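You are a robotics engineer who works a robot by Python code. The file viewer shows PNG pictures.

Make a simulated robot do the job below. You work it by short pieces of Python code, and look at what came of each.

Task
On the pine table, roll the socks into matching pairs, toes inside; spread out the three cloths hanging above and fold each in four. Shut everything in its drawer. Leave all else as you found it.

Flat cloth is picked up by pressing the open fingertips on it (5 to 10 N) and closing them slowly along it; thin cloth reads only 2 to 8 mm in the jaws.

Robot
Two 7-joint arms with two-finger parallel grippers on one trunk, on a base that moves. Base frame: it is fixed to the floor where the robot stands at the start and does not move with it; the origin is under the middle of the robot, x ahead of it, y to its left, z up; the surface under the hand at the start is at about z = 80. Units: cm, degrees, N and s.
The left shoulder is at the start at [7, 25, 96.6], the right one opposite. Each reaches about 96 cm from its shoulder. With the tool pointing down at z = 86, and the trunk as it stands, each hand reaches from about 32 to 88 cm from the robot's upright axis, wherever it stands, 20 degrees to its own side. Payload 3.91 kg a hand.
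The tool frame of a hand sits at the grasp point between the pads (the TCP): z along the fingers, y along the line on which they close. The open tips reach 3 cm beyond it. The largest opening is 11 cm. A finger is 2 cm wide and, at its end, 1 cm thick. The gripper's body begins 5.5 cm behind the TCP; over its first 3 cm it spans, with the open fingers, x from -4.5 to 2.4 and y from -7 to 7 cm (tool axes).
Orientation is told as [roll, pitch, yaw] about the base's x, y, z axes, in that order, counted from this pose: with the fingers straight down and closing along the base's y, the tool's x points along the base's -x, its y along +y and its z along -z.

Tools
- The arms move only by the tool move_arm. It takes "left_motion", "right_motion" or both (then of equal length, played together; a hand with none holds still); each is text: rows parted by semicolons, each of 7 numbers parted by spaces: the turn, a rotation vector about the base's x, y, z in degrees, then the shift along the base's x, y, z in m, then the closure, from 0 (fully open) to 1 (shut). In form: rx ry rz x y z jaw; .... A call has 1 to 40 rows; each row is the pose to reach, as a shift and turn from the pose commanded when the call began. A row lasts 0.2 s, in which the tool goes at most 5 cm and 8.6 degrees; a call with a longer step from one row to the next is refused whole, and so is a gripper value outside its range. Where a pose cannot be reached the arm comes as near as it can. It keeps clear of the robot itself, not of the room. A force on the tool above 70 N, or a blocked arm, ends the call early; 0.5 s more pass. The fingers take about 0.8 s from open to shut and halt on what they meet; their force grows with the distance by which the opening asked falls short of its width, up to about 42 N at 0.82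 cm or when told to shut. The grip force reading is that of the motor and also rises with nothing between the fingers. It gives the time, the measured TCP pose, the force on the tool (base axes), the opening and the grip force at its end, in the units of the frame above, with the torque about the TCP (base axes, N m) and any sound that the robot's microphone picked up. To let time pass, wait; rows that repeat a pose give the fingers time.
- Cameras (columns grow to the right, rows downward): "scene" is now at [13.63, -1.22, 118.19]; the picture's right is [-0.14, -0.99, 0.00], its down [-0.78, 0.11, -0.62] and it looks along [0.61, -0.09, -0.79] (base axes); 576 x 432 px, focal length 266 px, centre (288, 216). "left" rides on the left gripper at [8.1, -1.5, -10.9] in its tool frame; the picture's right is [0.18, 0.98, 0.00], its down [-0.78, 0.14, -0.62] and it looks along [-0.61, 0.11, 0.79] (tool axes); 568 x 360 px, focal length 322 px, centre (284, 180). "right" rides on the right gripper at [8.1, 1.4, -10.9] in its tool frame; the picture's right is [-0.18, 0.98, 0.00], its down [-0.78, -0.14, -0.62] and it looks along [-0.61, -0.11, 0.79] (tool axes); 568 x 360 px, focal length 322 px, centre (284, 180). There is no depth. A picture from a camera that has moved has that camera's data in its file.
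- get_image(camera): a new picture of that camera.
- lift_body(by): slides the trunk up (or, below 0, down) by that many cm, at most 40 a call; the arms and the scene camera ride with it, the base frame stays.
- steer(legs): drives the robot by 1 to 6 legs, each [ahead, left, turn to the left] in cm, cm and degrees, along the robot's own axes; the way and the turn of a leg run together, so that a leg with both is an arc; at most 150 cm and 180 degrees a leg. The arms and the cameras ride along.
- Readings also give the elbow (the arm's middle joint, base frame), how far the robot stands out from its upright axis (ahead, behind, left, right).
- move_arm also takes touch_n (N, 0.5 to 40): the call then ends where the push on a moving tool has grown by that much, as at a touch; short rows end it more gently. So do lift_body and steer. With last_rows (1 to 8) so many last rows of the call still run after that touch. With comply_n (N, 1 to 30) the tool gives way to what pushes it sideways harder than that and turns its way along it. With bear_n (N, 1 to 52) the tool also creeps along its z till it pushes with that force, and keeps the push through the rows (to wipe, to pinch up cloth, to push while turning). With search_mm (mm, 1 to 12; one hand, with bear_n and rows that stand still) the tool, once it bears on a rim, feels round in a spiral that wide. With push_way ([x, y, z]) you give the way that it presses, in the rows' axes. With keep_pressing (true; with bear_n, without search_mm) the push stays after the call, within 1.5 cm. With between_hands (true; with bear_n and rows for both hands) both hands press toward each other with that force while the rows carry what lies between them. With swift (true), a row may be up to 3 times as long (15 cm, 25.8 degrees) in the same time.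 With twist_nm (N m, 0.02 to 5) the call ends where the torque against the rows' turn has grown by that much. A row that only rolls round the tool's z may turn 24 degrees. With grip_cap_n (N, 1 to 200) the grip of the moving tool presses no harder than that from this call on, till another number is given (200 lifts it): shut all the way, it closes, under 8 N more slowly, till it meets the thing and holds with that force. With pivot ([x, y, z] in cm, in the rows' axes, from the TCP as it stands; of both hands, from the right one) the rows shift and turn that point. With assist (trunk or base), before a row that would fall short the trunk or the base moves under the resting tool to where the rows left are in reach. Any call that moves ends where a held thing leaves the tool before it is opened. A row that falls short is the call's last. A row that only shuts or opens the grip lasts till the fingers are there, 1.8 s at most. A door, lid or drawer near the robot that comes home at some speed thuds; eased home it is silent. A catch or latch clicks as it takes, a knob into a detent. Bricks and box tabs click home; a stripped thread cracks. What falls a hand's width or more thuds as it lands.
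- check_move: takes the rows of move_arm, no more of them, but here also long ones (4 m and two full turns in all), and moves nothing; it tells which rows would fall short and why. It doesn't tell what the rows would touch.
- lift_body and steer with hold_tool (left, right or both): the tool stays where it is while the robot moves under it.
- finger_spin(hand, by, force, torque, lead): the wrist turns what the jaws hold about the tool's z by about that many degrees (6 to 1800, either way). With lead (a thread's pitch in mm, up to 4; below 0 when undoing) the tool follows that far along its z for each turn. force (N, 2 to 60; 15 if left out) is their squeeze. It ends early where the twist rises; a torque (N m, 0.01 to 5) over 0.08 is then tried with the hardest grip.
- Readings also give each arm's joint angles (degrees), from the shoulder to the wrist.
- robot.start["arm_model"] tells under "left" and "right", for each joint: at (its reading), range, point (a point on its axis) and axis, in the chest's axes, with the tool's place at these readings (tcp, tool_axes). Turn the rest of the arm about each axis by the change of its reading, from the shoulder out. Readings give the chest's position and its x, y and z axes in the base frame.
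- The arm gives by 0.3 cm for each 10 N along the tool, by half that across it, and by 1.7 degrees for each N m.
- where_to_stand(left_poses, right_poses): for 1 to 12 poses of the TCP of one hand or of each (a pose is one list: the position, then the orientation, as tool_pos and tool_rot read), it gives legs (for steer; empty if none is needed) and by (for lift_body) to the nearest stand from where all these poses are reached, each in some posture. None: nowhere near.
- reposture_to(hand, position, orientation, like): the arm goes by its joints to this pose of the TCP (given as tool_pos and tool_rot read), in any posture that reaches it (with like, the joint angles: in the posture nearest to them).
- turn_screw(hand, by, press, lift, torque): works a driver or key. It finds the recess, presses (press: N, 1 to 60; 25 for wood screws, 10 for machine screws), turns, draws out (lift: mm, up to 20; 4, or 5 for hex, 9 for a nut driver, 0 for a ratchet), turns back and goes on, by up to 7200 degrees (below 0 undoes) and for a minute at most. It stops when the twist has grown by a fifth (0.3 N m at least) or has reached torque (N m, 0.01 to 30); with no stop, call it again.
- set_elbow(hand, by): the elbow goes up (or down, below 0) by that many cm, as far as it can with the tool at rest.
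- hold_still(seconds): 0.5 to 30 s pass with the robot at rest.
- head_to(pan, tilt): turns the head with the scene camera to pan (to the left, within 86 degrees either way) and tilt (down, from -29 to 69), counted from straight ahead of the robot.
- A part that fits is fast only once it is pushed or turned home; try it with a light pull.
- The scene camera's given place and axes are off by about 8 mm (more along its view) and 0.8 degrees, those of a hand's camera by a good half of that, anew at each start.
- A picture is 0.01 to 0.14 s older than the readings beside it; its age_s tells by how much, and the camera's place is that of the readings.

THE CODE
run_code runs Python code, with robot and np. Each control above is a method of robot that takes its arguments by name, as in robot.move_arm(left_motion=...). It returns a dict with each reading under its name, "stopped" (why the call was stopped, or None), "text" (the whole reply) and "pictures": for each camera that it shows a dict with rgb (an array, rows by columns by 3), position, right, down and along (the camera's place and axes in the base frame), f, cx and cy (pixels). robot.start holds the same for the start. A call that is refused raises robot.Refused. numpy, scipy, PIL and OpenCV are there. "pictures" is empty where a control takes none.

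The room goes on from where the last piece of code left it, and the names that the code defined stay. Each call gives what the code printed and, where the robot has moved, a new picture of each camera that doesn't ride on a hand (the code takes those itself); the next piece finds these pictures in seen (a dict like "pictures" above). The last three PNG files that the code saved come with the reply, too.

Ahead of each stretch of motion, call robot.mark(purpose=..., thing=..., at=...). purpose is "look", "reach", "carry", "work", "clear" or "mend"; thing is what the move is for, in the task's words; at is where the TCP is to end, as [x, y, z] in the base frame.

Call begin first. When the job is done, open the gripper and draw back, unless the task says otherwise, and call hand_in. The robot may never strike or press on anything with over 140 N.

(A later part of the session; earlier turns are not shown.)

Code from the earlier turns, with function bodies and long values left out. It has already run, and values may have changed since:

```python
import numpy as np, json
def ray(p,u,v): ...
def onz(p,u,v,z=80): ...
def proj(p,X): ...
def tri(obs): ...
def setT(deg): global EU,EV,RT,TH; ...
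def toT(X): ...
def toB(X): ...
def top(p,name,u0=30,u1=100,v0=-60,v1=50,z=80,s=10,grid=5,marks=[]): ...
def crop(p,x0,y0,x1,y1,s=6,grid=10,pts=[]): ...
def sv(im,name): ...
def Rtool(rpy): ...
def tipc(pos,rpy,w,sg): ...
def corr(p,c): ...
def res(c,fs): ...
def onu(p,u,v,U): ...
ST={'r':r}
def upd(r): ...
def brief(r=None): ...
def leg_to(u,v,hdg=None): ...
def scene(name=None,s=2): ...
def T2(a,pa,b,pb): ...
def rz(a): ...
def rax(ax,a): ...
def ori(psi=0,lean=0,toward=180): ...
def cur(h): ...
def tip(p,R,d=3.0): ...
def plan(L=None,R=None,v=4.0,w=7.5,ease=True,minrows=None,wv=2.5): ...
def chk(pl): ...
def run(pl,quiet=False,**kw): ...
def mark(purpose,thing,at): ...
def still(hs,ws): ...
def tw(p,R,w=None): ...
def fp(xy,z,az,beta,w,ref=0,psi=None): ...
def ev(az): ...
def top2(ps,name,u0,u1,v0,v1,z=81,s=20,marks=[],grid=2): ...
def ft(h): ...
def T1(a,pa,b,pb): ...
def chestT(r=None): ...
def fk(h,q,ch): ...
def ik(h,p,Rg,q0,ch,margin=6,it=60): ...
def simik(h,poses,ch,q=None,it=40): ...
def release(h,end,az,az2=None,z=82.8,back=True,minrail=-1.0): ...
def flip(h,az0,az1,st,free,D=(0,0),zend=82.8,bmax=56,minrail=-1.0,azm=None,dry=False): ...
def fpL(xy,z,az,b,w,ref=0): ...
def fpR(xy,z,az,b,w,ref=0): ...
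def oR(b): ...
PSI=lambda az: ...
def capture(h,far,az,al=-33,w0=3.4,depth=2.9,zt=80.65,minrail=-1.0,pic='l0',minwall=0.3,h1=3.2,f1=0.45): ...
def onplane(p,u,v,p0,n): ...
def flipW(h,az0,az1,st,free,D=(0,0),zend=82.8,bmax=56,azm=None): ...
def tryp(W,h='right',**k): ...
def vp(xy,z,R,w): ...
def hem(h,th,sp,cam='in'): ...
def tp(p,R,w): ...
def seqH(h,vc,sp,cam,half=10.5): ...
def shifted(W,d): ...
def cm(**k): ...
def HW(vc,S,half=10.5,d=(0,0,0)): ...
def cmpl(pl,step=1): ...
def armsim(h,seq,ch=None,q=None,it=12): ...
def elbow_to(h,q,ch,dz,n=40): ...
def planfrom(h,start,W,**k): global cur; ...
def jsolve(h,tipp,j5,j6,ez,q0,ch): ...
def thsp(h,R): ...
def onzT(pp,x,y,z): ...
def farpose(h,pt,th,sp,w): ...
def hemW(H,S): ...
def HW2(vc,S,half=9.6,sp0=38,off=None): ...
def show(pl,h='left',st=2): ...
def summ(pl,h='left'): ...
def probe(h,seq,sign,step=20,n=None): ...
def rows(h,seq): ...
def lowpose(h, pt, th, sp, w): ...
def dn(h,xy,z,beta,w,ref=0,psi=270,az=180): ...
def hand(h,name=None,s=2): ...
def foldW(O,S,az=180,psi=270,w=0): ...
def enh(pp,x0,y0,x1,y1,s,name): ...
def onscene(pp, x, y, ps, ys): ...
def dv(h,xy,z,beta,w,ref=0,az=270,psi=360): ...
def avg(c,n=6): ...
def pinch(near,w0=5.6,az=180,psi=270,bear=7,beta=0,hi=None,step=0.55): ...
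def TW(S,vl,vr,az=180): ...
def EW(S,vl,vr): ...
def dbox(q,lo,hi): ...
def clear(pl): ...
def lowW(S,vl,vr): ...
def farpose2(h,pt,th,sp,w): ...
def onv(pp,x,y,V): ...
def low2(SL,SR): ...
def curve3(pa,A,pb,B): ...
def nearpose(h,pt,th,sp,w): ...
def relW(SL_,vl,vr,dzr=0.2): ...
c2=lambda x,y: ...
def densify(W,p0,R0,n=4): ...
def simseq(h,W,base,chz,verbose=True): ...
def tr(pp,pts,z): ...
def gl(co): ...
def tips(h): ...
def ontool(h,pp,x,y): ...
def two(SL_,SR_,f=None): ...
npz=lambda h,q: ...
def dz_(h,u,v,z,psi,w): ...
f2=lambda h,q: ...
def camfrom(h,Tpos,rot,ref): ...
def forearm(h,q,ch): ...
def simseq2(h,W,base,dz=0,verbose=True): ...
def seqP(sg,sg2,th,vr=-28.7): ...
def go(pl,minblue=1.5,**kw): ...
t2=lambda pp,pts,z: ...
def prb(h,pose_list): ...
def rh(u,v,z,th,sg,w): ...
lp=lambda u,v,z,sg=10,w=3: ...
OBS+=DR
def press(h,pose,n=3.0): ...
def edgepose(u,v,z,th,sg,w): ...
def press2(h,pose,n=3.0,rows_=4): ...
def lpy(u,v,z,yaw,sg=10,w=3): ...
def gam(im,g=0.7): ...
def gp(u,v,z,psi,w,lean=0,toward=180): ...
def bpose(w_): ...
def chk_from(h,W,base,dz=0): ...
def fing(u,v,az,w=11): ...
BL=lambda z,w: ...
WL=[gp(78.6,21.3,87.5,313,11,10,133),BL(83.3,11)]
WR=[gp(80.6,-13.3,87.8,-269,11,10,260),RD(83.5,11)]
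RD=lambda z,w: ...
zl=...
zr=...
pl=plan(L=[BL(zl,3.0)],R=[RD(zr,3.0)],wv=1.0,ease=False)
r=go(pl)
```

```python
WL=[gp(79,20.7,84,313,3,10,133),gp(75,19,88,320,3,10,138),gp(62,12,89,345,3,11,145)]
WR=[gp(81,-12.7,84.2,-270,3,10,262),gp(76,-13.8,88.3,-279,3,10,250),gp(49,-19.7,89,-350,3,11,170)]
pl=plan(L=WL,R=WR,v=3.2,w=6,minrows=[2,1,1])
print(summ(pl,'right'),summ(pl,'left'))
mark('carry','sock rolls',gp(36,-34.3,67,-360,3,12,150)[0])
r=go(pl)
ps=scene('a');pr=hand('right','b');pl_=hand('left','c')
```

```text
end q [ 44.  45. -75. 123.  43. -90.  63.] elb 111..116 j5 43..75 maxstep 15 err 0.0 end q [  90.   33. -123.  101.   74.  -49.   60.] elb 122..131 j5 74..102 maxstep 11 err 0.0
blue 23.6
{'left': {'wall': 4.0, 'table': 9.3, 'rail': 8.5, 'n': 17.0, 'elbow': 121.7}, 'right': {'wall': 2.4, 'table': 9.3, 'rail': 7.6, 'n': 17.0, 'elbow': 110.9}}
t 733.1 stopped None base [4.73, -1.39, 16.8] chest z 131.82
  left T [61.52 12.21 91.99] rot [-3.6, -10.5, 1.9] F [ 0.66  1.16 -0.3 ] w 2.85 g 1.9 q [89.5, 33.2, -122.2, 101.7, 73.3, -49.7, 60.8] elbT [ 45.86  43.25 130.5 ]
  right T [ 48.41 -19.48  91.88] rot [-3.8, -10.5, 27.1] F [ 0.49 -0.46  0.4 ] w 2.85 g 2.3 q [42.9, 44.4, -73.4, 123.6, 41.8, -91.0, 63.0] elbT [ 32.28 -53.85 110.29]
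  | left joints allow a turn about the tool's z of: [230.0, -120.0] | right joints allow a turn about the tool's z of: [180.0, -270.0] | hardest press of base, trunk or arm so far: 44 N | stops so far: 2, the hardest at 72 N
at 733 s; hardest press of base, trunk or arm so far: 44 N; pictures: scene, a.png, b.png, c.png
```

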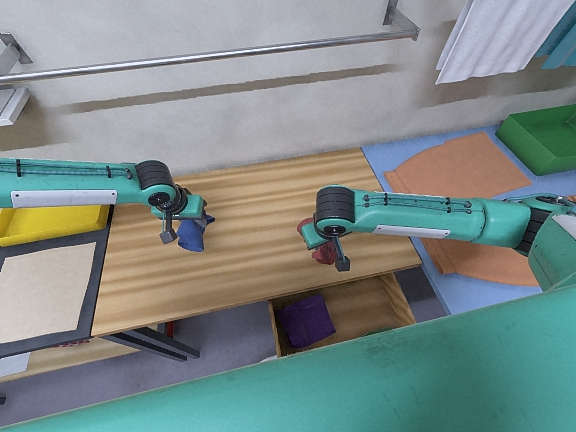

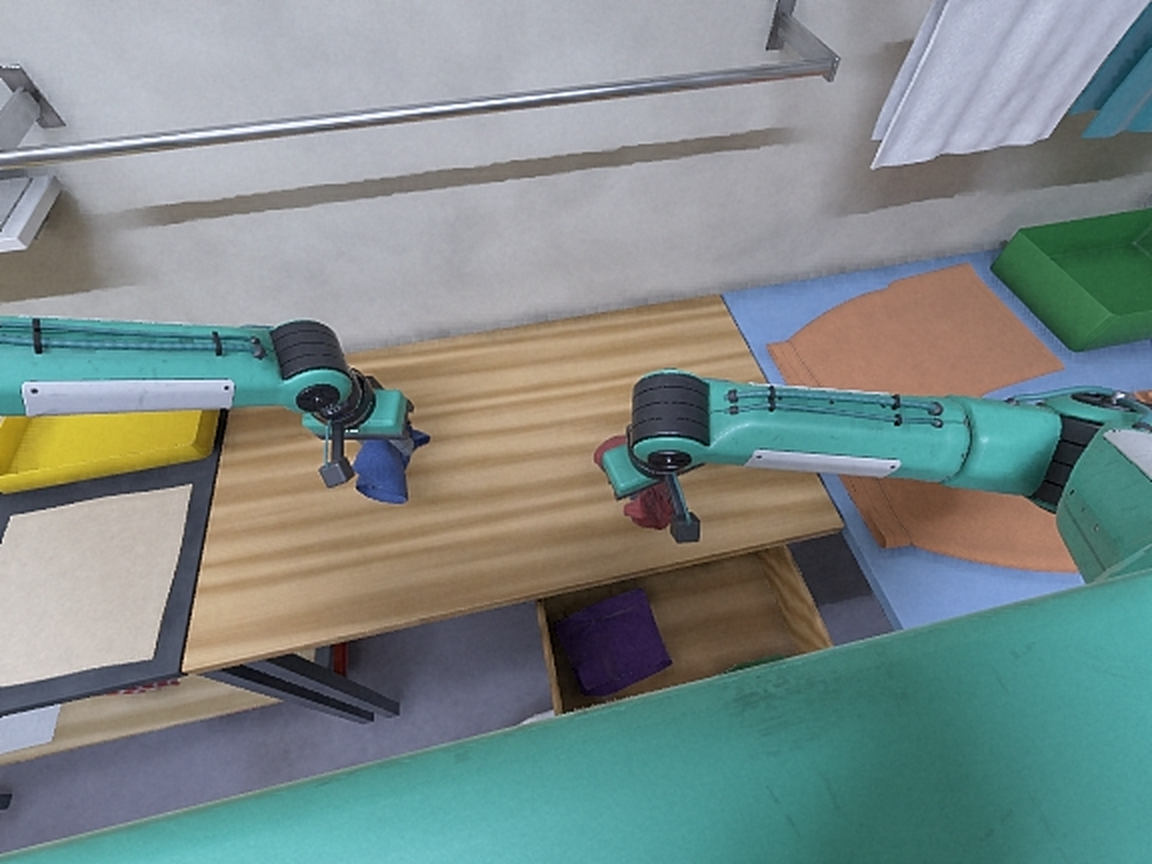

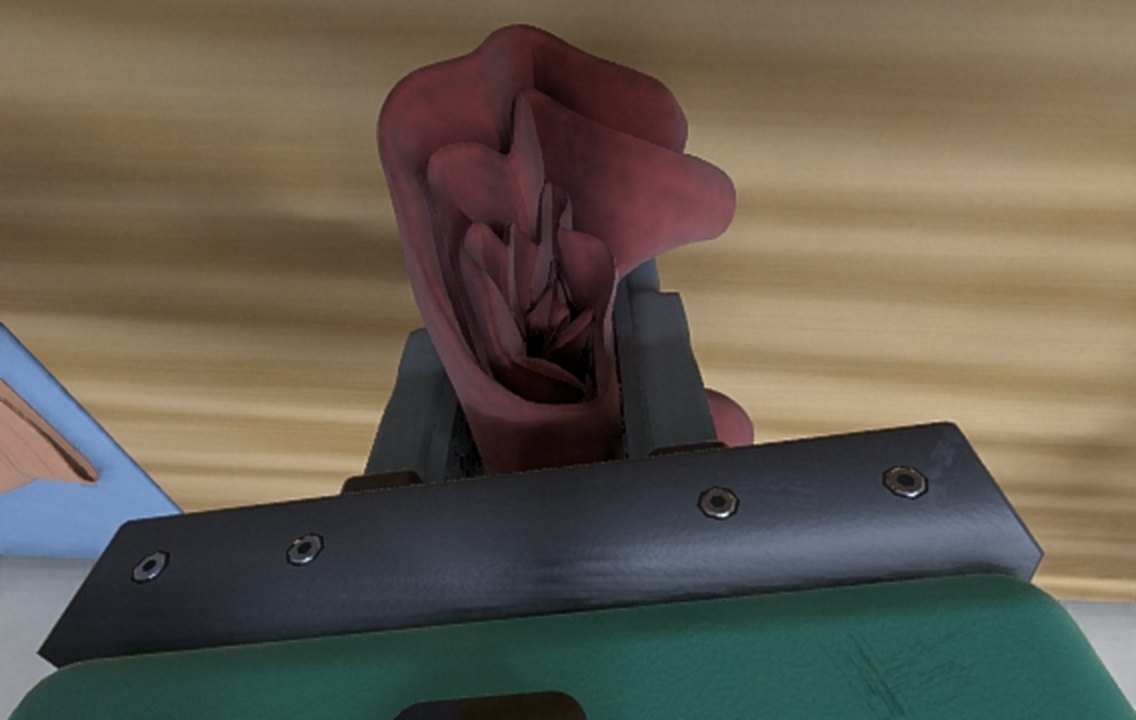

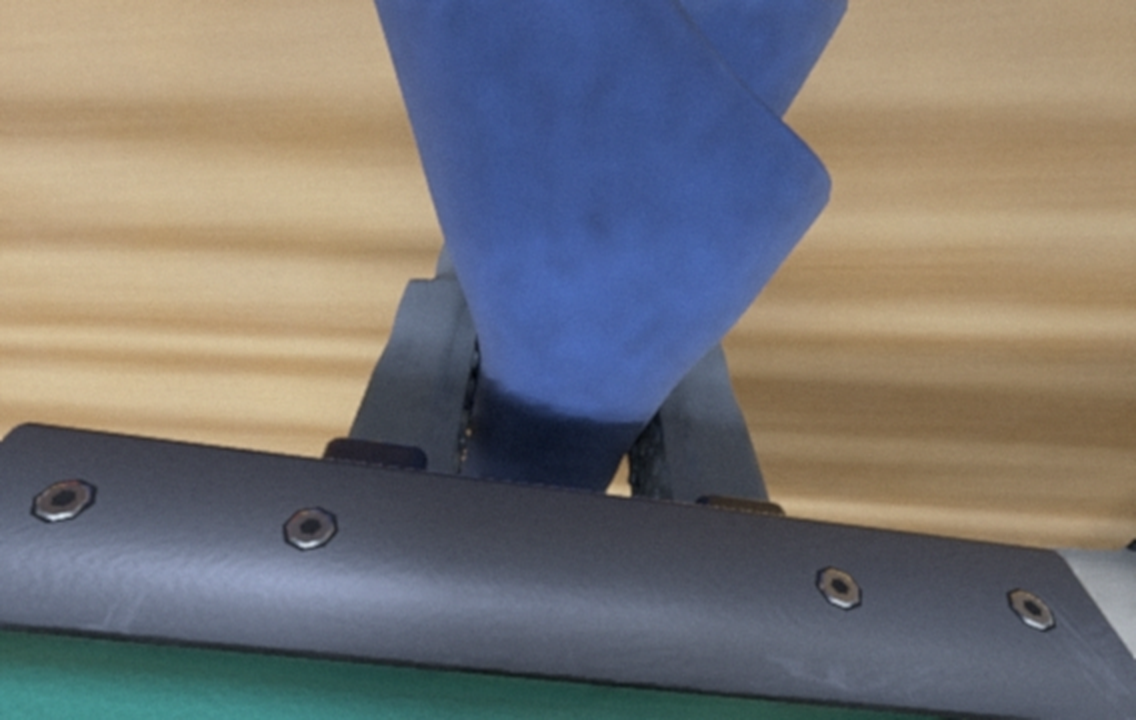

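```python
r=upd(robot.steer(legs=[leg_to(-8,-17)]));brief()
print(toT(np.r_[ST['r']['robot x, y, heading'][:2],0]))
ps=scene('a');pr=hand('right','b')
top2([ps,pr],'c',10,52,-44,-2,z=66.3,s=14,grid=2)
```

```text
t 740.4 stopped None base [-2.43, -17.97, 16.6] chest z 131.79
  left T [49.44 -1.93 91.91] rot [-3.7, -10.4, 2.0] F [0.75 1.45 0.2 ] w 2.85 g 2.0 q [89.5, 33.3, -122.2, 101.6, 73.3, -49.7, 60.8] elbT [ 33.63  28.96 130.5 ]
  right T [ 36.39 -33.72  91.9 ] rot [-3.8, -10.4, 27.2] F [0.54 0.05 0.6 ] w 2.85 g 1.9 q [42.9, 44.4, -73.3, 123.6, 41.9, -91.0, 63.0] elbT [ 20.27 -68.19 110.29]
  | hardest press of base, trunk or arm so far: 44 N | stops so far: 2, the hardest at 72 N
[ -7.49 -16.51   0.  ]
at 740 s; hardest press of base, trunk or arm so far: 44 N; pictures: scene, a.png, b.png, c.png
```

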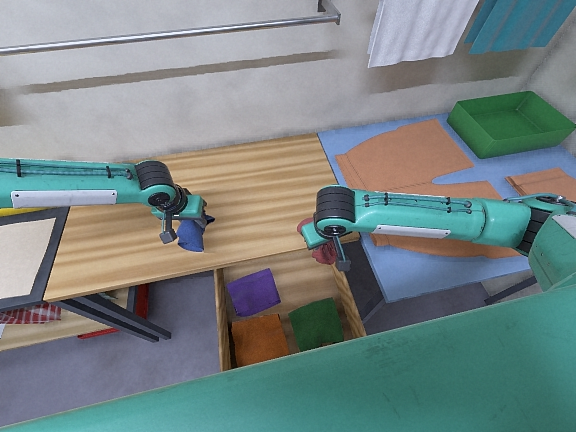

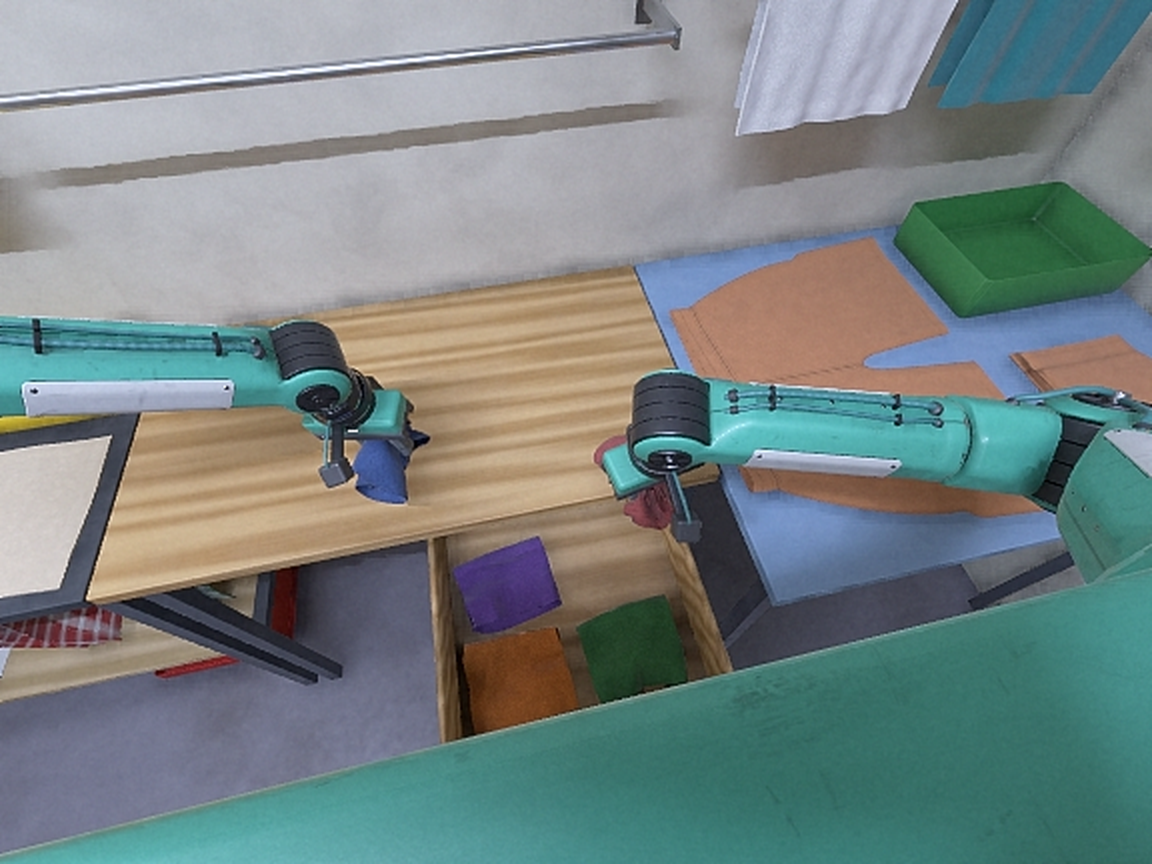

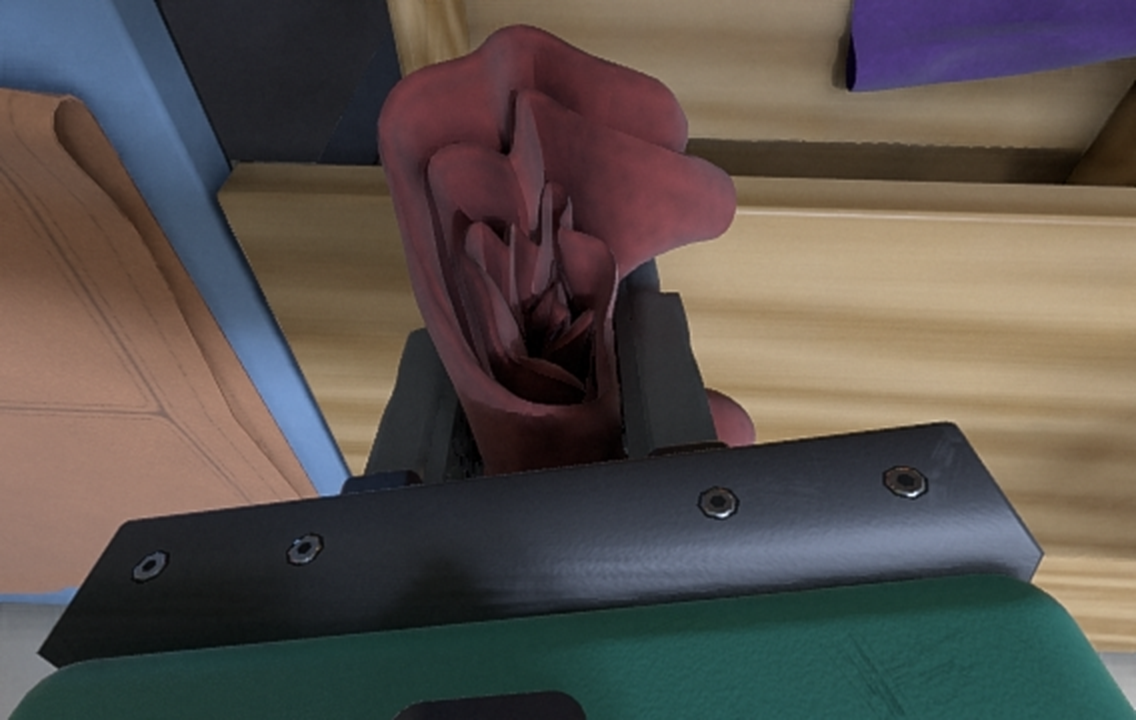

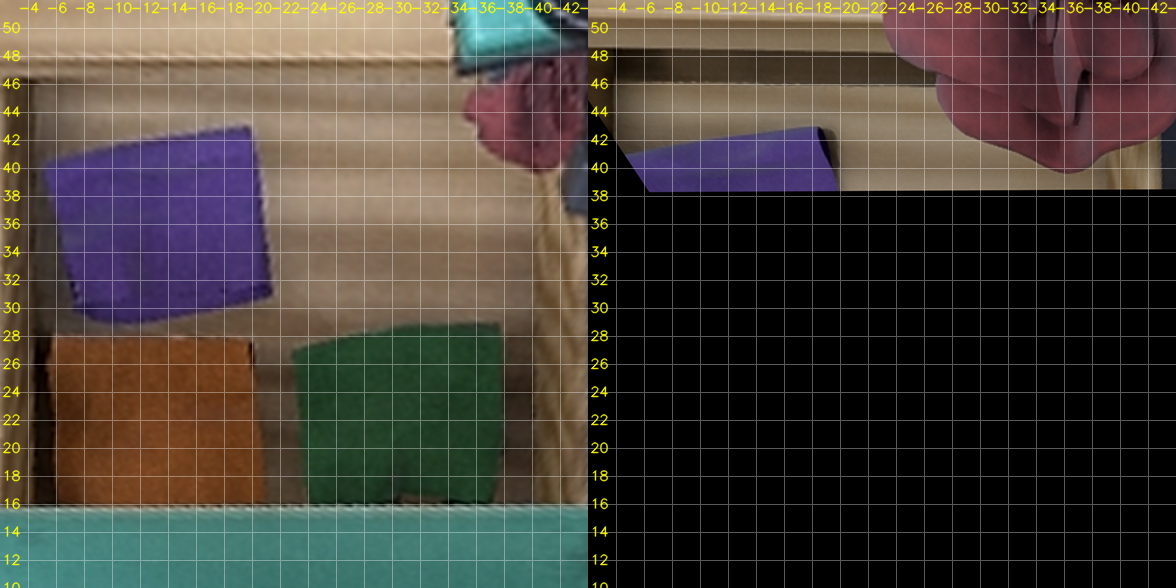

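```python
for i,(lo,hi) in enumerate(OBS):
    if lo==(11.4,-41.6,65) and hi[1]==-40.6: OBS[i]=(lo,(52,-40.2,75.7))
RP=lambda u,v,z,w:gp(u,v,z,-360,w,15,135)
WR=[gp(33.6,-34,84,-358,3,13,150),RP(33.2,-34.3,77,3),RP(33.4,-34.4,71.5,3),RP(36.2,-34.4,68.3,3)]
WL=[gp(48.5,-2.5,89,348,3,11,146),gp(46.5,-3.5,88.8,352,3,11,148),gp(44.5,-4.5,88.5,356,3,11,150),gp(43,-5,88.3,360,3,11,152)]
pl=plan(L=WL,R=WR,v=2.4,w=5)
print(summ(pl,'right'))
for q in [RP(36.5,-34.4,66.8,3),RP(36.5,-33.2,67.3,10.3)]: print(clear({'right':[q]}))
mark('carry','red sock roll',RP(36.5,-34.4,66.8,3)[0])
r=go(pl)
ps=scene('a');pr=hand('right','b')
```

```text
end q [ 32.  34. -82.  96.  24. -78.  72.] elb 103..110 j5 23..40 maxstep 5 err 0.0
{'right': {'wall': np.float64(51.0), 'table': np.float64(0.5), 'rail': np.float64(50.7), 'n': 1}}
{'right': {'wall': np.float64(51.0), 'table': np.float64(1.7), 'rail': np.float64(50.4), 'n': 1}}
blue 9.1
{'left': {'wall': 36.1, 'table': 15.7, 'rail': 27.4, 'n': 11.0, 'elbow': 128.5}, 'right': {'wall': 50.8, 'table': 1.7, 'rail': 41.4, 'n': 11.0, 'elbow': 102.8}}
t 743.0 stopped None base [-2.43, -17.97, 16.6] chest z 131.85
  left T [42.45 -4.76 91.26] rot [-5.2, -9.9, 17.3] F [0.28 1.27 0.  ] w 2.85 g 1.4 q [86.0, 32.9, -120.8, 111.9, 61.3, -55.6, 90.5] elbT [ 33.7   28.73 128.49]
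  right T [ 35.59 -33.9   71.16] rot [-10.6, -10.6, 17.6] F [ 0.41 -0.02  0.2 ] w 2.85 g 2.2 q [31.0, 33.7, -81.1, 96.5, 23.3, -78.1, 71.5] elbT [ 17.49 -62.16 102.6 ]
  | left joints allow a turn about the tool's z of: [270.0, -90.0] | right joints allow a turn about the tool's z of: [160.0, -280.0] | hardest press of base, trunk or arm so far: 44 N | stops so far: 2, the hardest at 72 N
at 743 s; hardest press of base, trunk or arm so far: 44 N; pictures: scene, a.png, b.png
```

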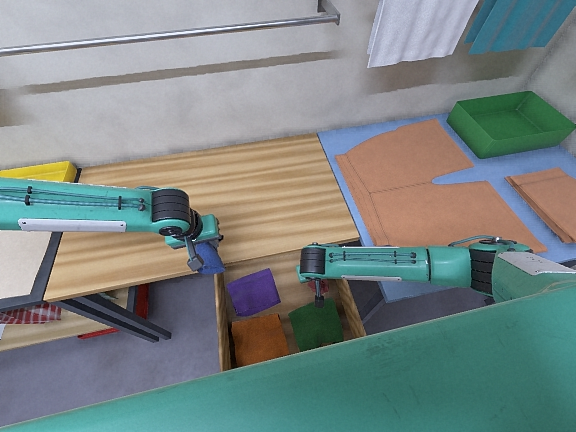

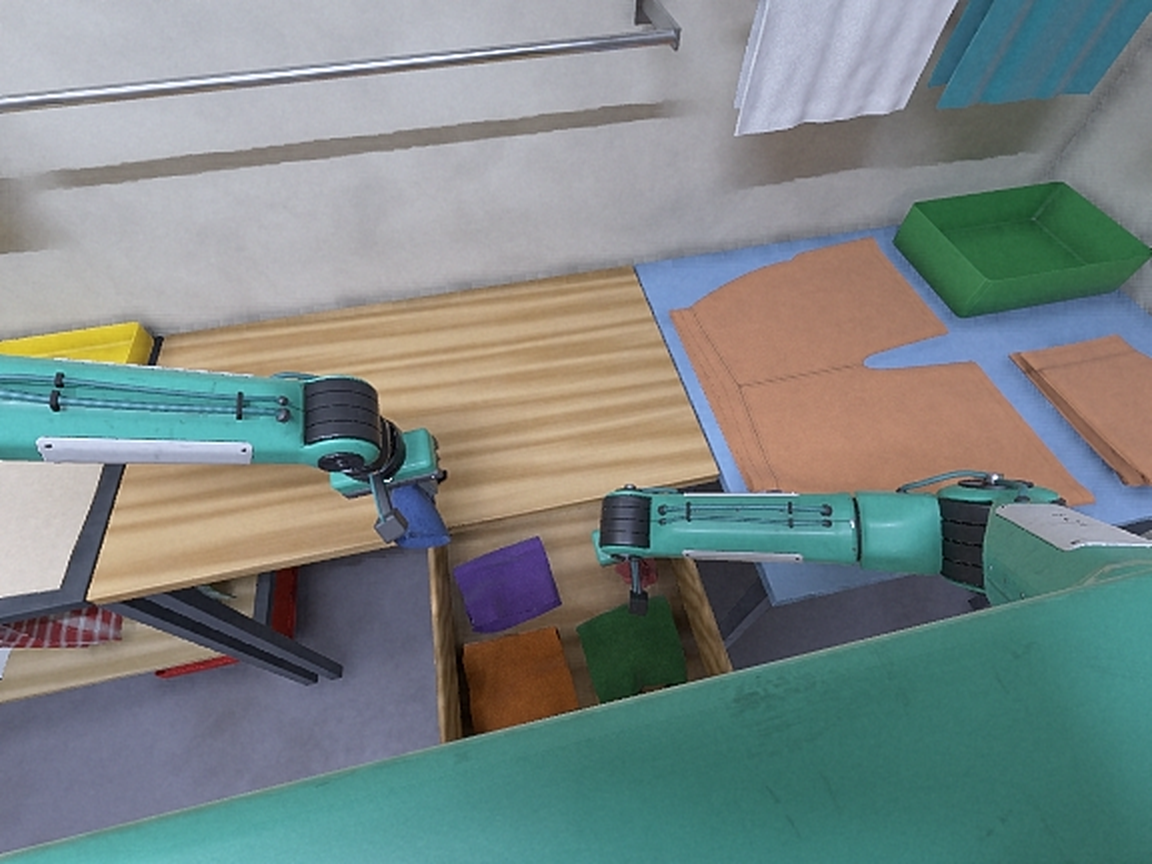

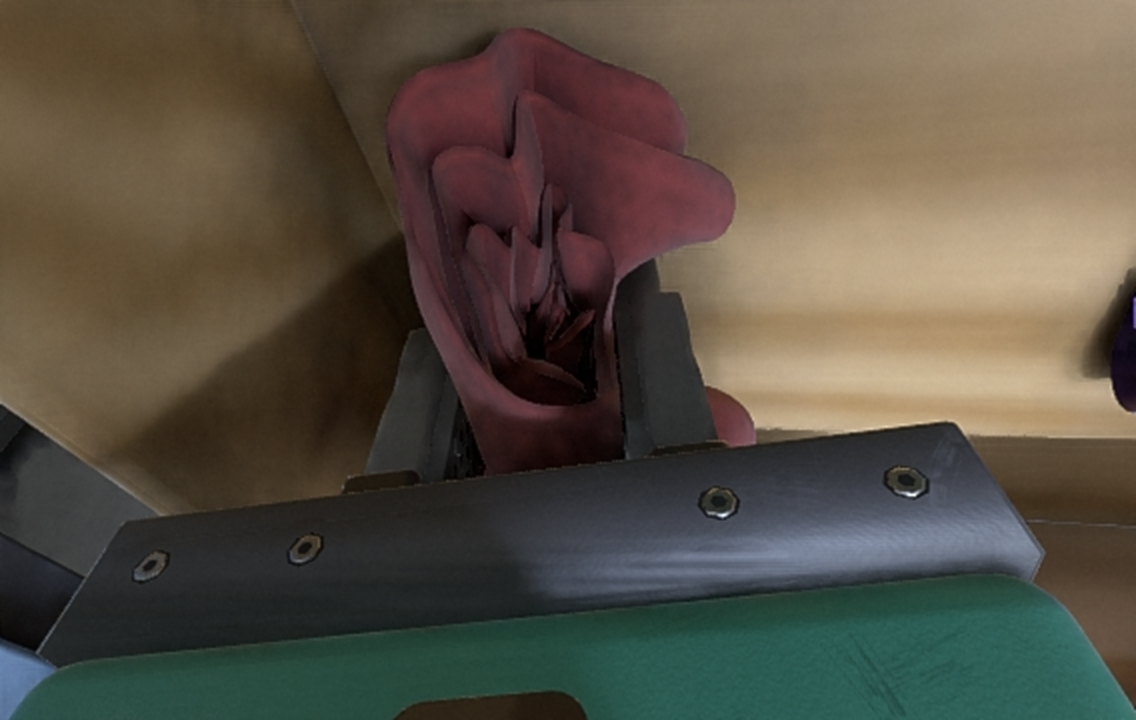

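```python
print(onzT(pr,290,2,65.85),onzT(pr,395,222,65.85),onzT(pr,2,408,75.7),onzT(pr,150,512,75.7),onzT(pr,1112,360,66.8))
p,R_=cur('right')
for x in(-4.5,2.4):
    for y in(-7,7): print(np.round(p+R_@[x,y,-5.5],1))
```

```text
[ 29.83 -39.6   65.85] [ 35.79 -39.52  65.85] [ 31.42 -40.77  75.7 ] [ 34.58 -40.67  75.7 ] [ 41.27 -20.33  66.8 ]
[ 38.9 -39.7  78.6]
[ 39.1 -25.9  76. ]
[ 32.1 -39.8  77.3]
[ 32.4 -26.1  74.8]
at 743 s; hardest press of base, trunk or arm so far: 44 N; pictures: none, as the robot has not moved
```

```python
pl=plan(R=[RP(36.5,-33.6,67.6,3),RP(36.6,-33.5,66.8,3)],v=0.9)
r=go(pl,touch_n=5,quiet=True);print(r['stopped'],r['right_contact_force'],ft('right'))
mark('clear','red sock roll',RP(35,-31.5,78,10.2)[0])
pl=plan(R=[RP(36.6,-33.3,67.0,6.5),RP(36.6,-32.8,67.35,10.2)],wv=1.2,ease=False)
r=go(pl)
ps=scene('a');pr=hand('right','b')
```

```text
blue 8.3
{'right': {'wall': 50.9, 'table': 1.3, 'rail': 50.1, 'n': 4.0, 'elbow': 101.8}}
None [0.7, -0.1, 0.4] [ 36.6  -33.48  66.82]
blue 8.4
{'right': {'wall': 50.9, 'table': 1.4, 'rail': 50.3, 'n': 6.0, 'elbow': 101.9}}
t 747.4 stopped None base [-2.43, -17.97, 16.6] chest z 131.81
  left T [42.45 -4.8  91.28] rot [-5.2, -9.9, 17.2] F [ 0.4   1.34 -0.2 ] w 2.85 g 1.5 q [86.1, 32.8, -120.8, 111.9, 61.4, -55.6, 90.5] elbT [ 33.76  28.71 128.5 ]
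  right T [ 36.06 -32.36  70.26] rot [-10.9, -10.5, 17.8] F [ 0.57 -0.17  1.  ] w 10.2 g 0.0 q [31.6, 31.0, -82.1, 93.7, 23.4, -78.1, 71.8] elbT [ 18.28 -60.49 101.9 ]
  | right joints allow a turn about the tool's z of: [160.0, -280.0] | hardest press of base, trunk or arm so far: 44 N | stops so far: 2, the hardest at 72 N
at 748 s; hardest press of base, trunk or arm so far: 44 N; pictures: scene, a.png, b.png
```

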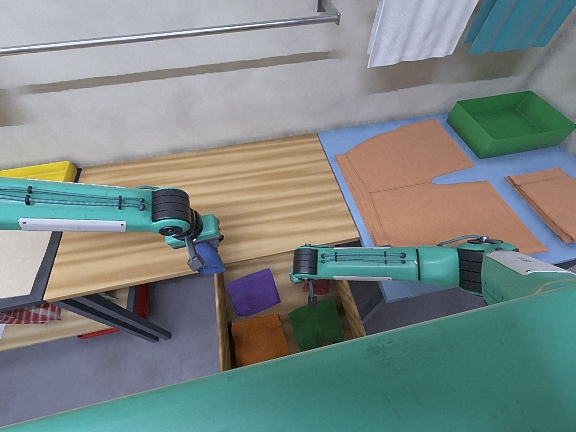

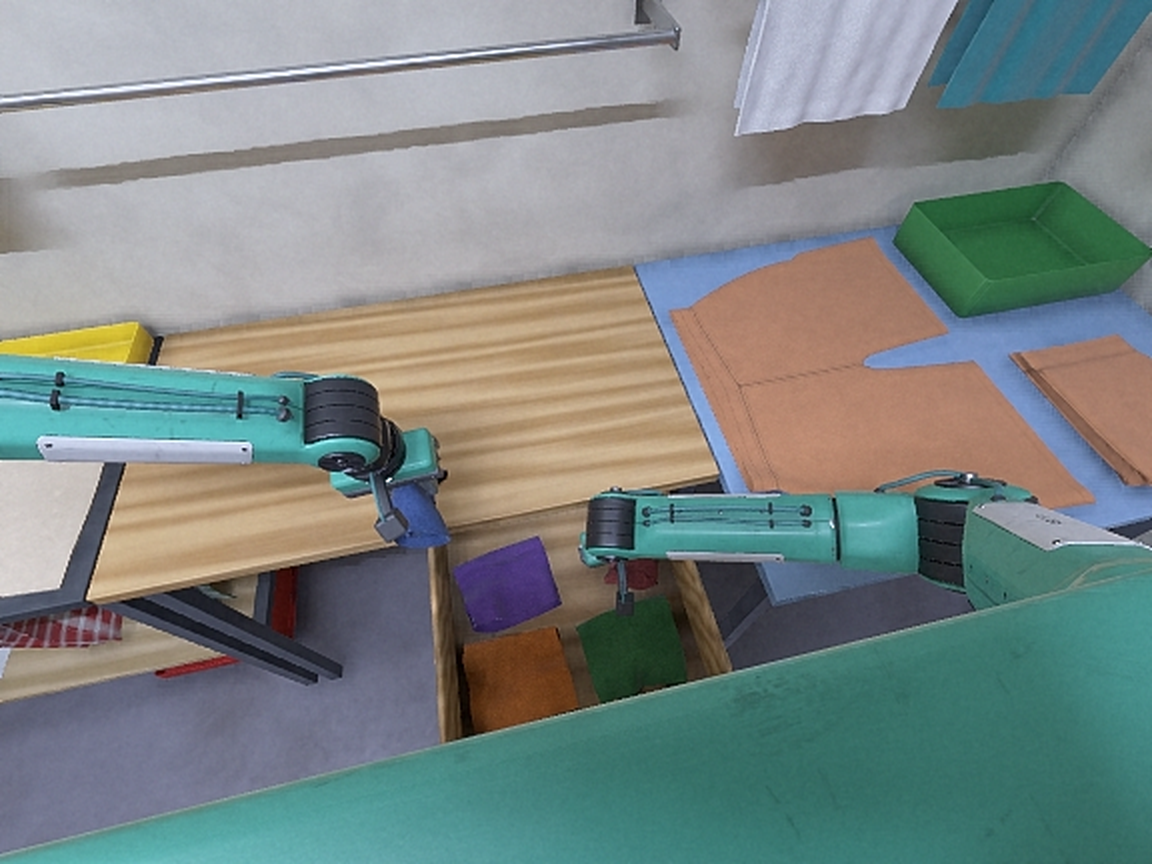

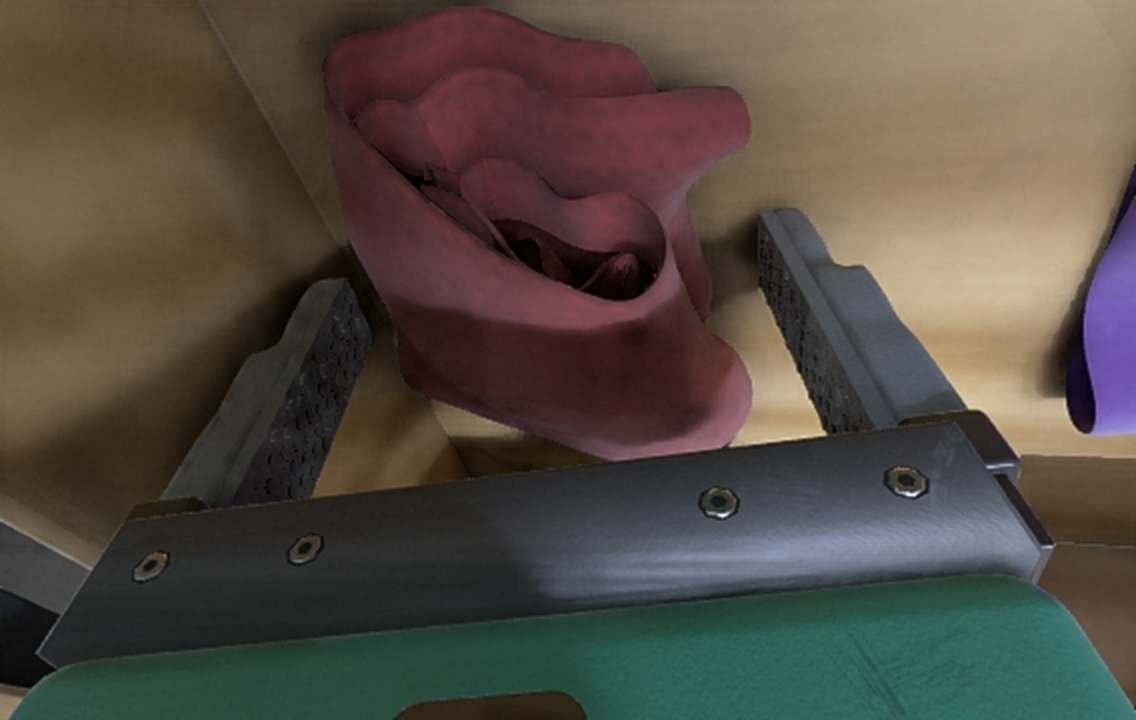

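```python
LP=lambda u,v,z,w:gp(u,v,z,360,w,11,180)
WR=[RP(35.9,-32.1,71.5,10.2),RP(34,-31.4,77.5,10),gp(24,-31,83.5,-360,6,14,160),gp(10,-29.5,84,-360,2,14,180),gp(8,-29,83.5,-360,2,14,180)]
WL=[gp(42.9,-5.1,88.3,360,3,11,153),gp(42.5,-5.6,88.2,360,3,11,155),gp(40.5,-9.5,87.7,360,3,11,162),gp(36,-20,86,360,3,11,176),LP(34.2,-24.3,83,3)]
pl=plan(L=WL,R=WR,v=3.2,minrows=[2,1,1,1,2])
print(summ(pl,'right'),summ(pl,'left'))
print(robot.check_move(**{h+'_motion':rows(h,s) for h,s in pl.items()})['text'])
mark('carry','blue sock roll',LP(37.2,-26,66.6,3)[0])
r=go(pl)
ps=scene('a');pr=hand('right','b');pl_=hand('left','c')
```

```text
end q [  14.   40.  -98.  140.   -5. -101.   95.] elb 101..104 j5 -5..27 maxstep 6 err 0.0 end q [  75.    2. -118.  100.   57.  -69.  111.] elb 120..128 j5 57..62 maxstep 4 err 0.0
every row is in reach
blue 9.3
{'left': {'wall': 44.5, 'table': 12.8, 'rail': 34.2, 'n': 16.0, 'elbow': 120.5}, 'right': {'wall': 51.0, 'table': 1.6, 'rail': 47.2, 'n': 16.0, 'elbow': 100.7}}
t 751.9 stopped None base [-2.43, -17.97, 16.6] chest z 131.83
  left T [ 33.62 -24.26  85.93] rot [0.1, -10.8, 16.5] F [ 0.22  1.08 -0.5 ] w 2.85 g 1.0 q [75.1, 2.3, -118.4, 100.9, 56.9, -69.3, 111.2] elbT [ 37.79   8.3  120.6 ]
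  right T [  7.35 -28.95  86.4 ] rot [0.2, -14.1, 16.6] F [1.13 0.29 0.3 ] w 2.0 g 0.0 q [14.2, 39.3, -97.8, 140.5, -5.2, -101.3, 95.2] elbT [  7.09 -65.39 100.59]
  | left joints allow a turn about the tool's z of: [300.0, -120.0] | right joints allow a turn about the tool's z of: [170.0, -320.0] | hardest press of base, trunk or arm so far: 44 N | stops so far: 2, the hardest at 72 N
at 752 s; hardest press of base, trunk or arm so far: 44 N; pictures: scene, a.png, b.png, c.png
```

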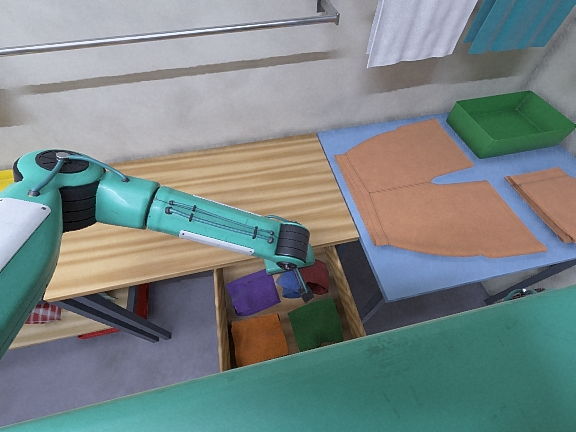

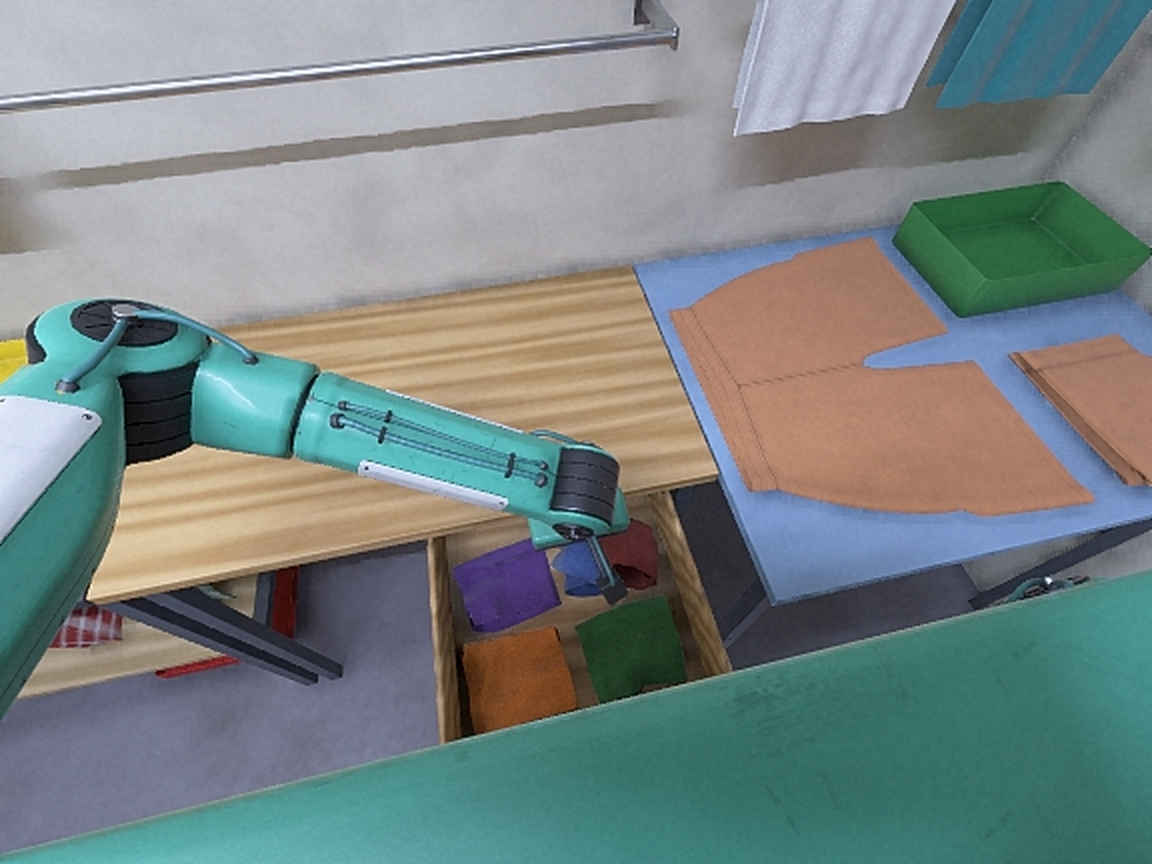

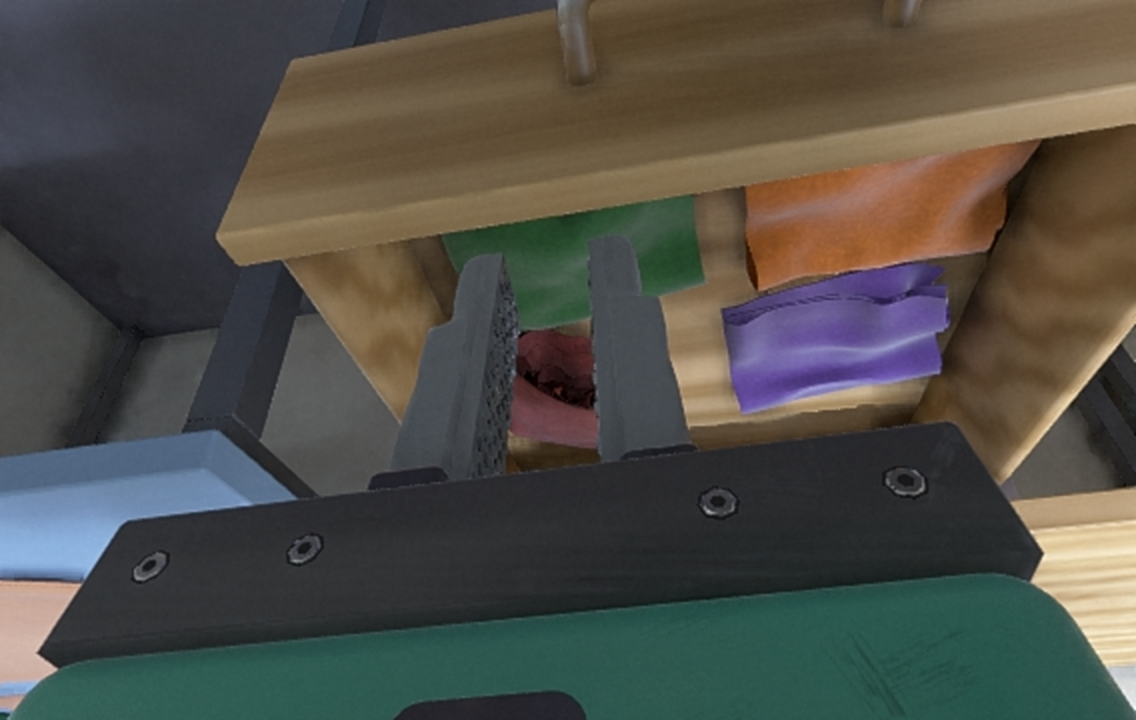

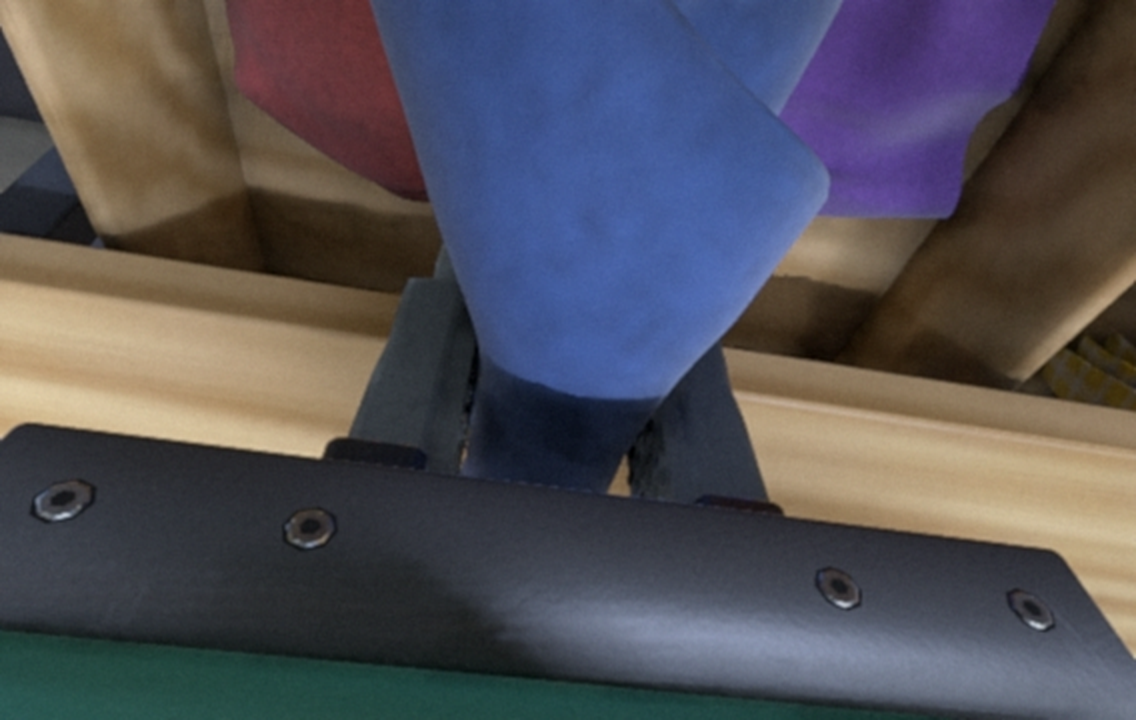

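```python
WL=[LP(34.1,-24.2,76,3),LP(34.4,-24.2,71,3),LP(37.0,-24.4,68.2,3)]
pl=plan(L=WL,v=2.2)
r=go(pl)
ps=scene('a');pr=hand('right','b');pl_=hand('left','c')
```

```text
{'left': {'wall': 50.7, 'table': 1.2, 'rail': 45.0, 'n': 9.0, 'elbow': 112.0}}
t 754.3 stopped None base [-2.43, -17.97, 16.6] chest z 131.89
  left T [ 36.48 -24.36  71.2 ] rot [0.1, -11.1, 16.9] F [ 0.38  0.93 -0.4 ] w 2.85 g 1.2 q [61.8, -2.0, -124.5, 77.2, 51.0, -56.8, 104.0] elbT [ 33.98   5.36 112.1 ]
  right T [  7.33 -28.99  86.36] rot [0.2, -14.1, 16.6] F [1.03 0.32 0.8 ] w 2.0 g 0.0 q [14.1, 39.4, -97.8, 140.4, -5.2, -101.1, 95.2] elbT [  7.07 -65.49 100.7 ]
  | left joints allow a turn about the tool's z of: [290.0, -120.0] | hardest press of base, trunk or arm so far: 44 N | stops so far: 2, the hardest at 72 N
at 754 s; hardest press of base, trunk or arm so far: 44 N; pictures: scene, a.png, b.png, c.png
```

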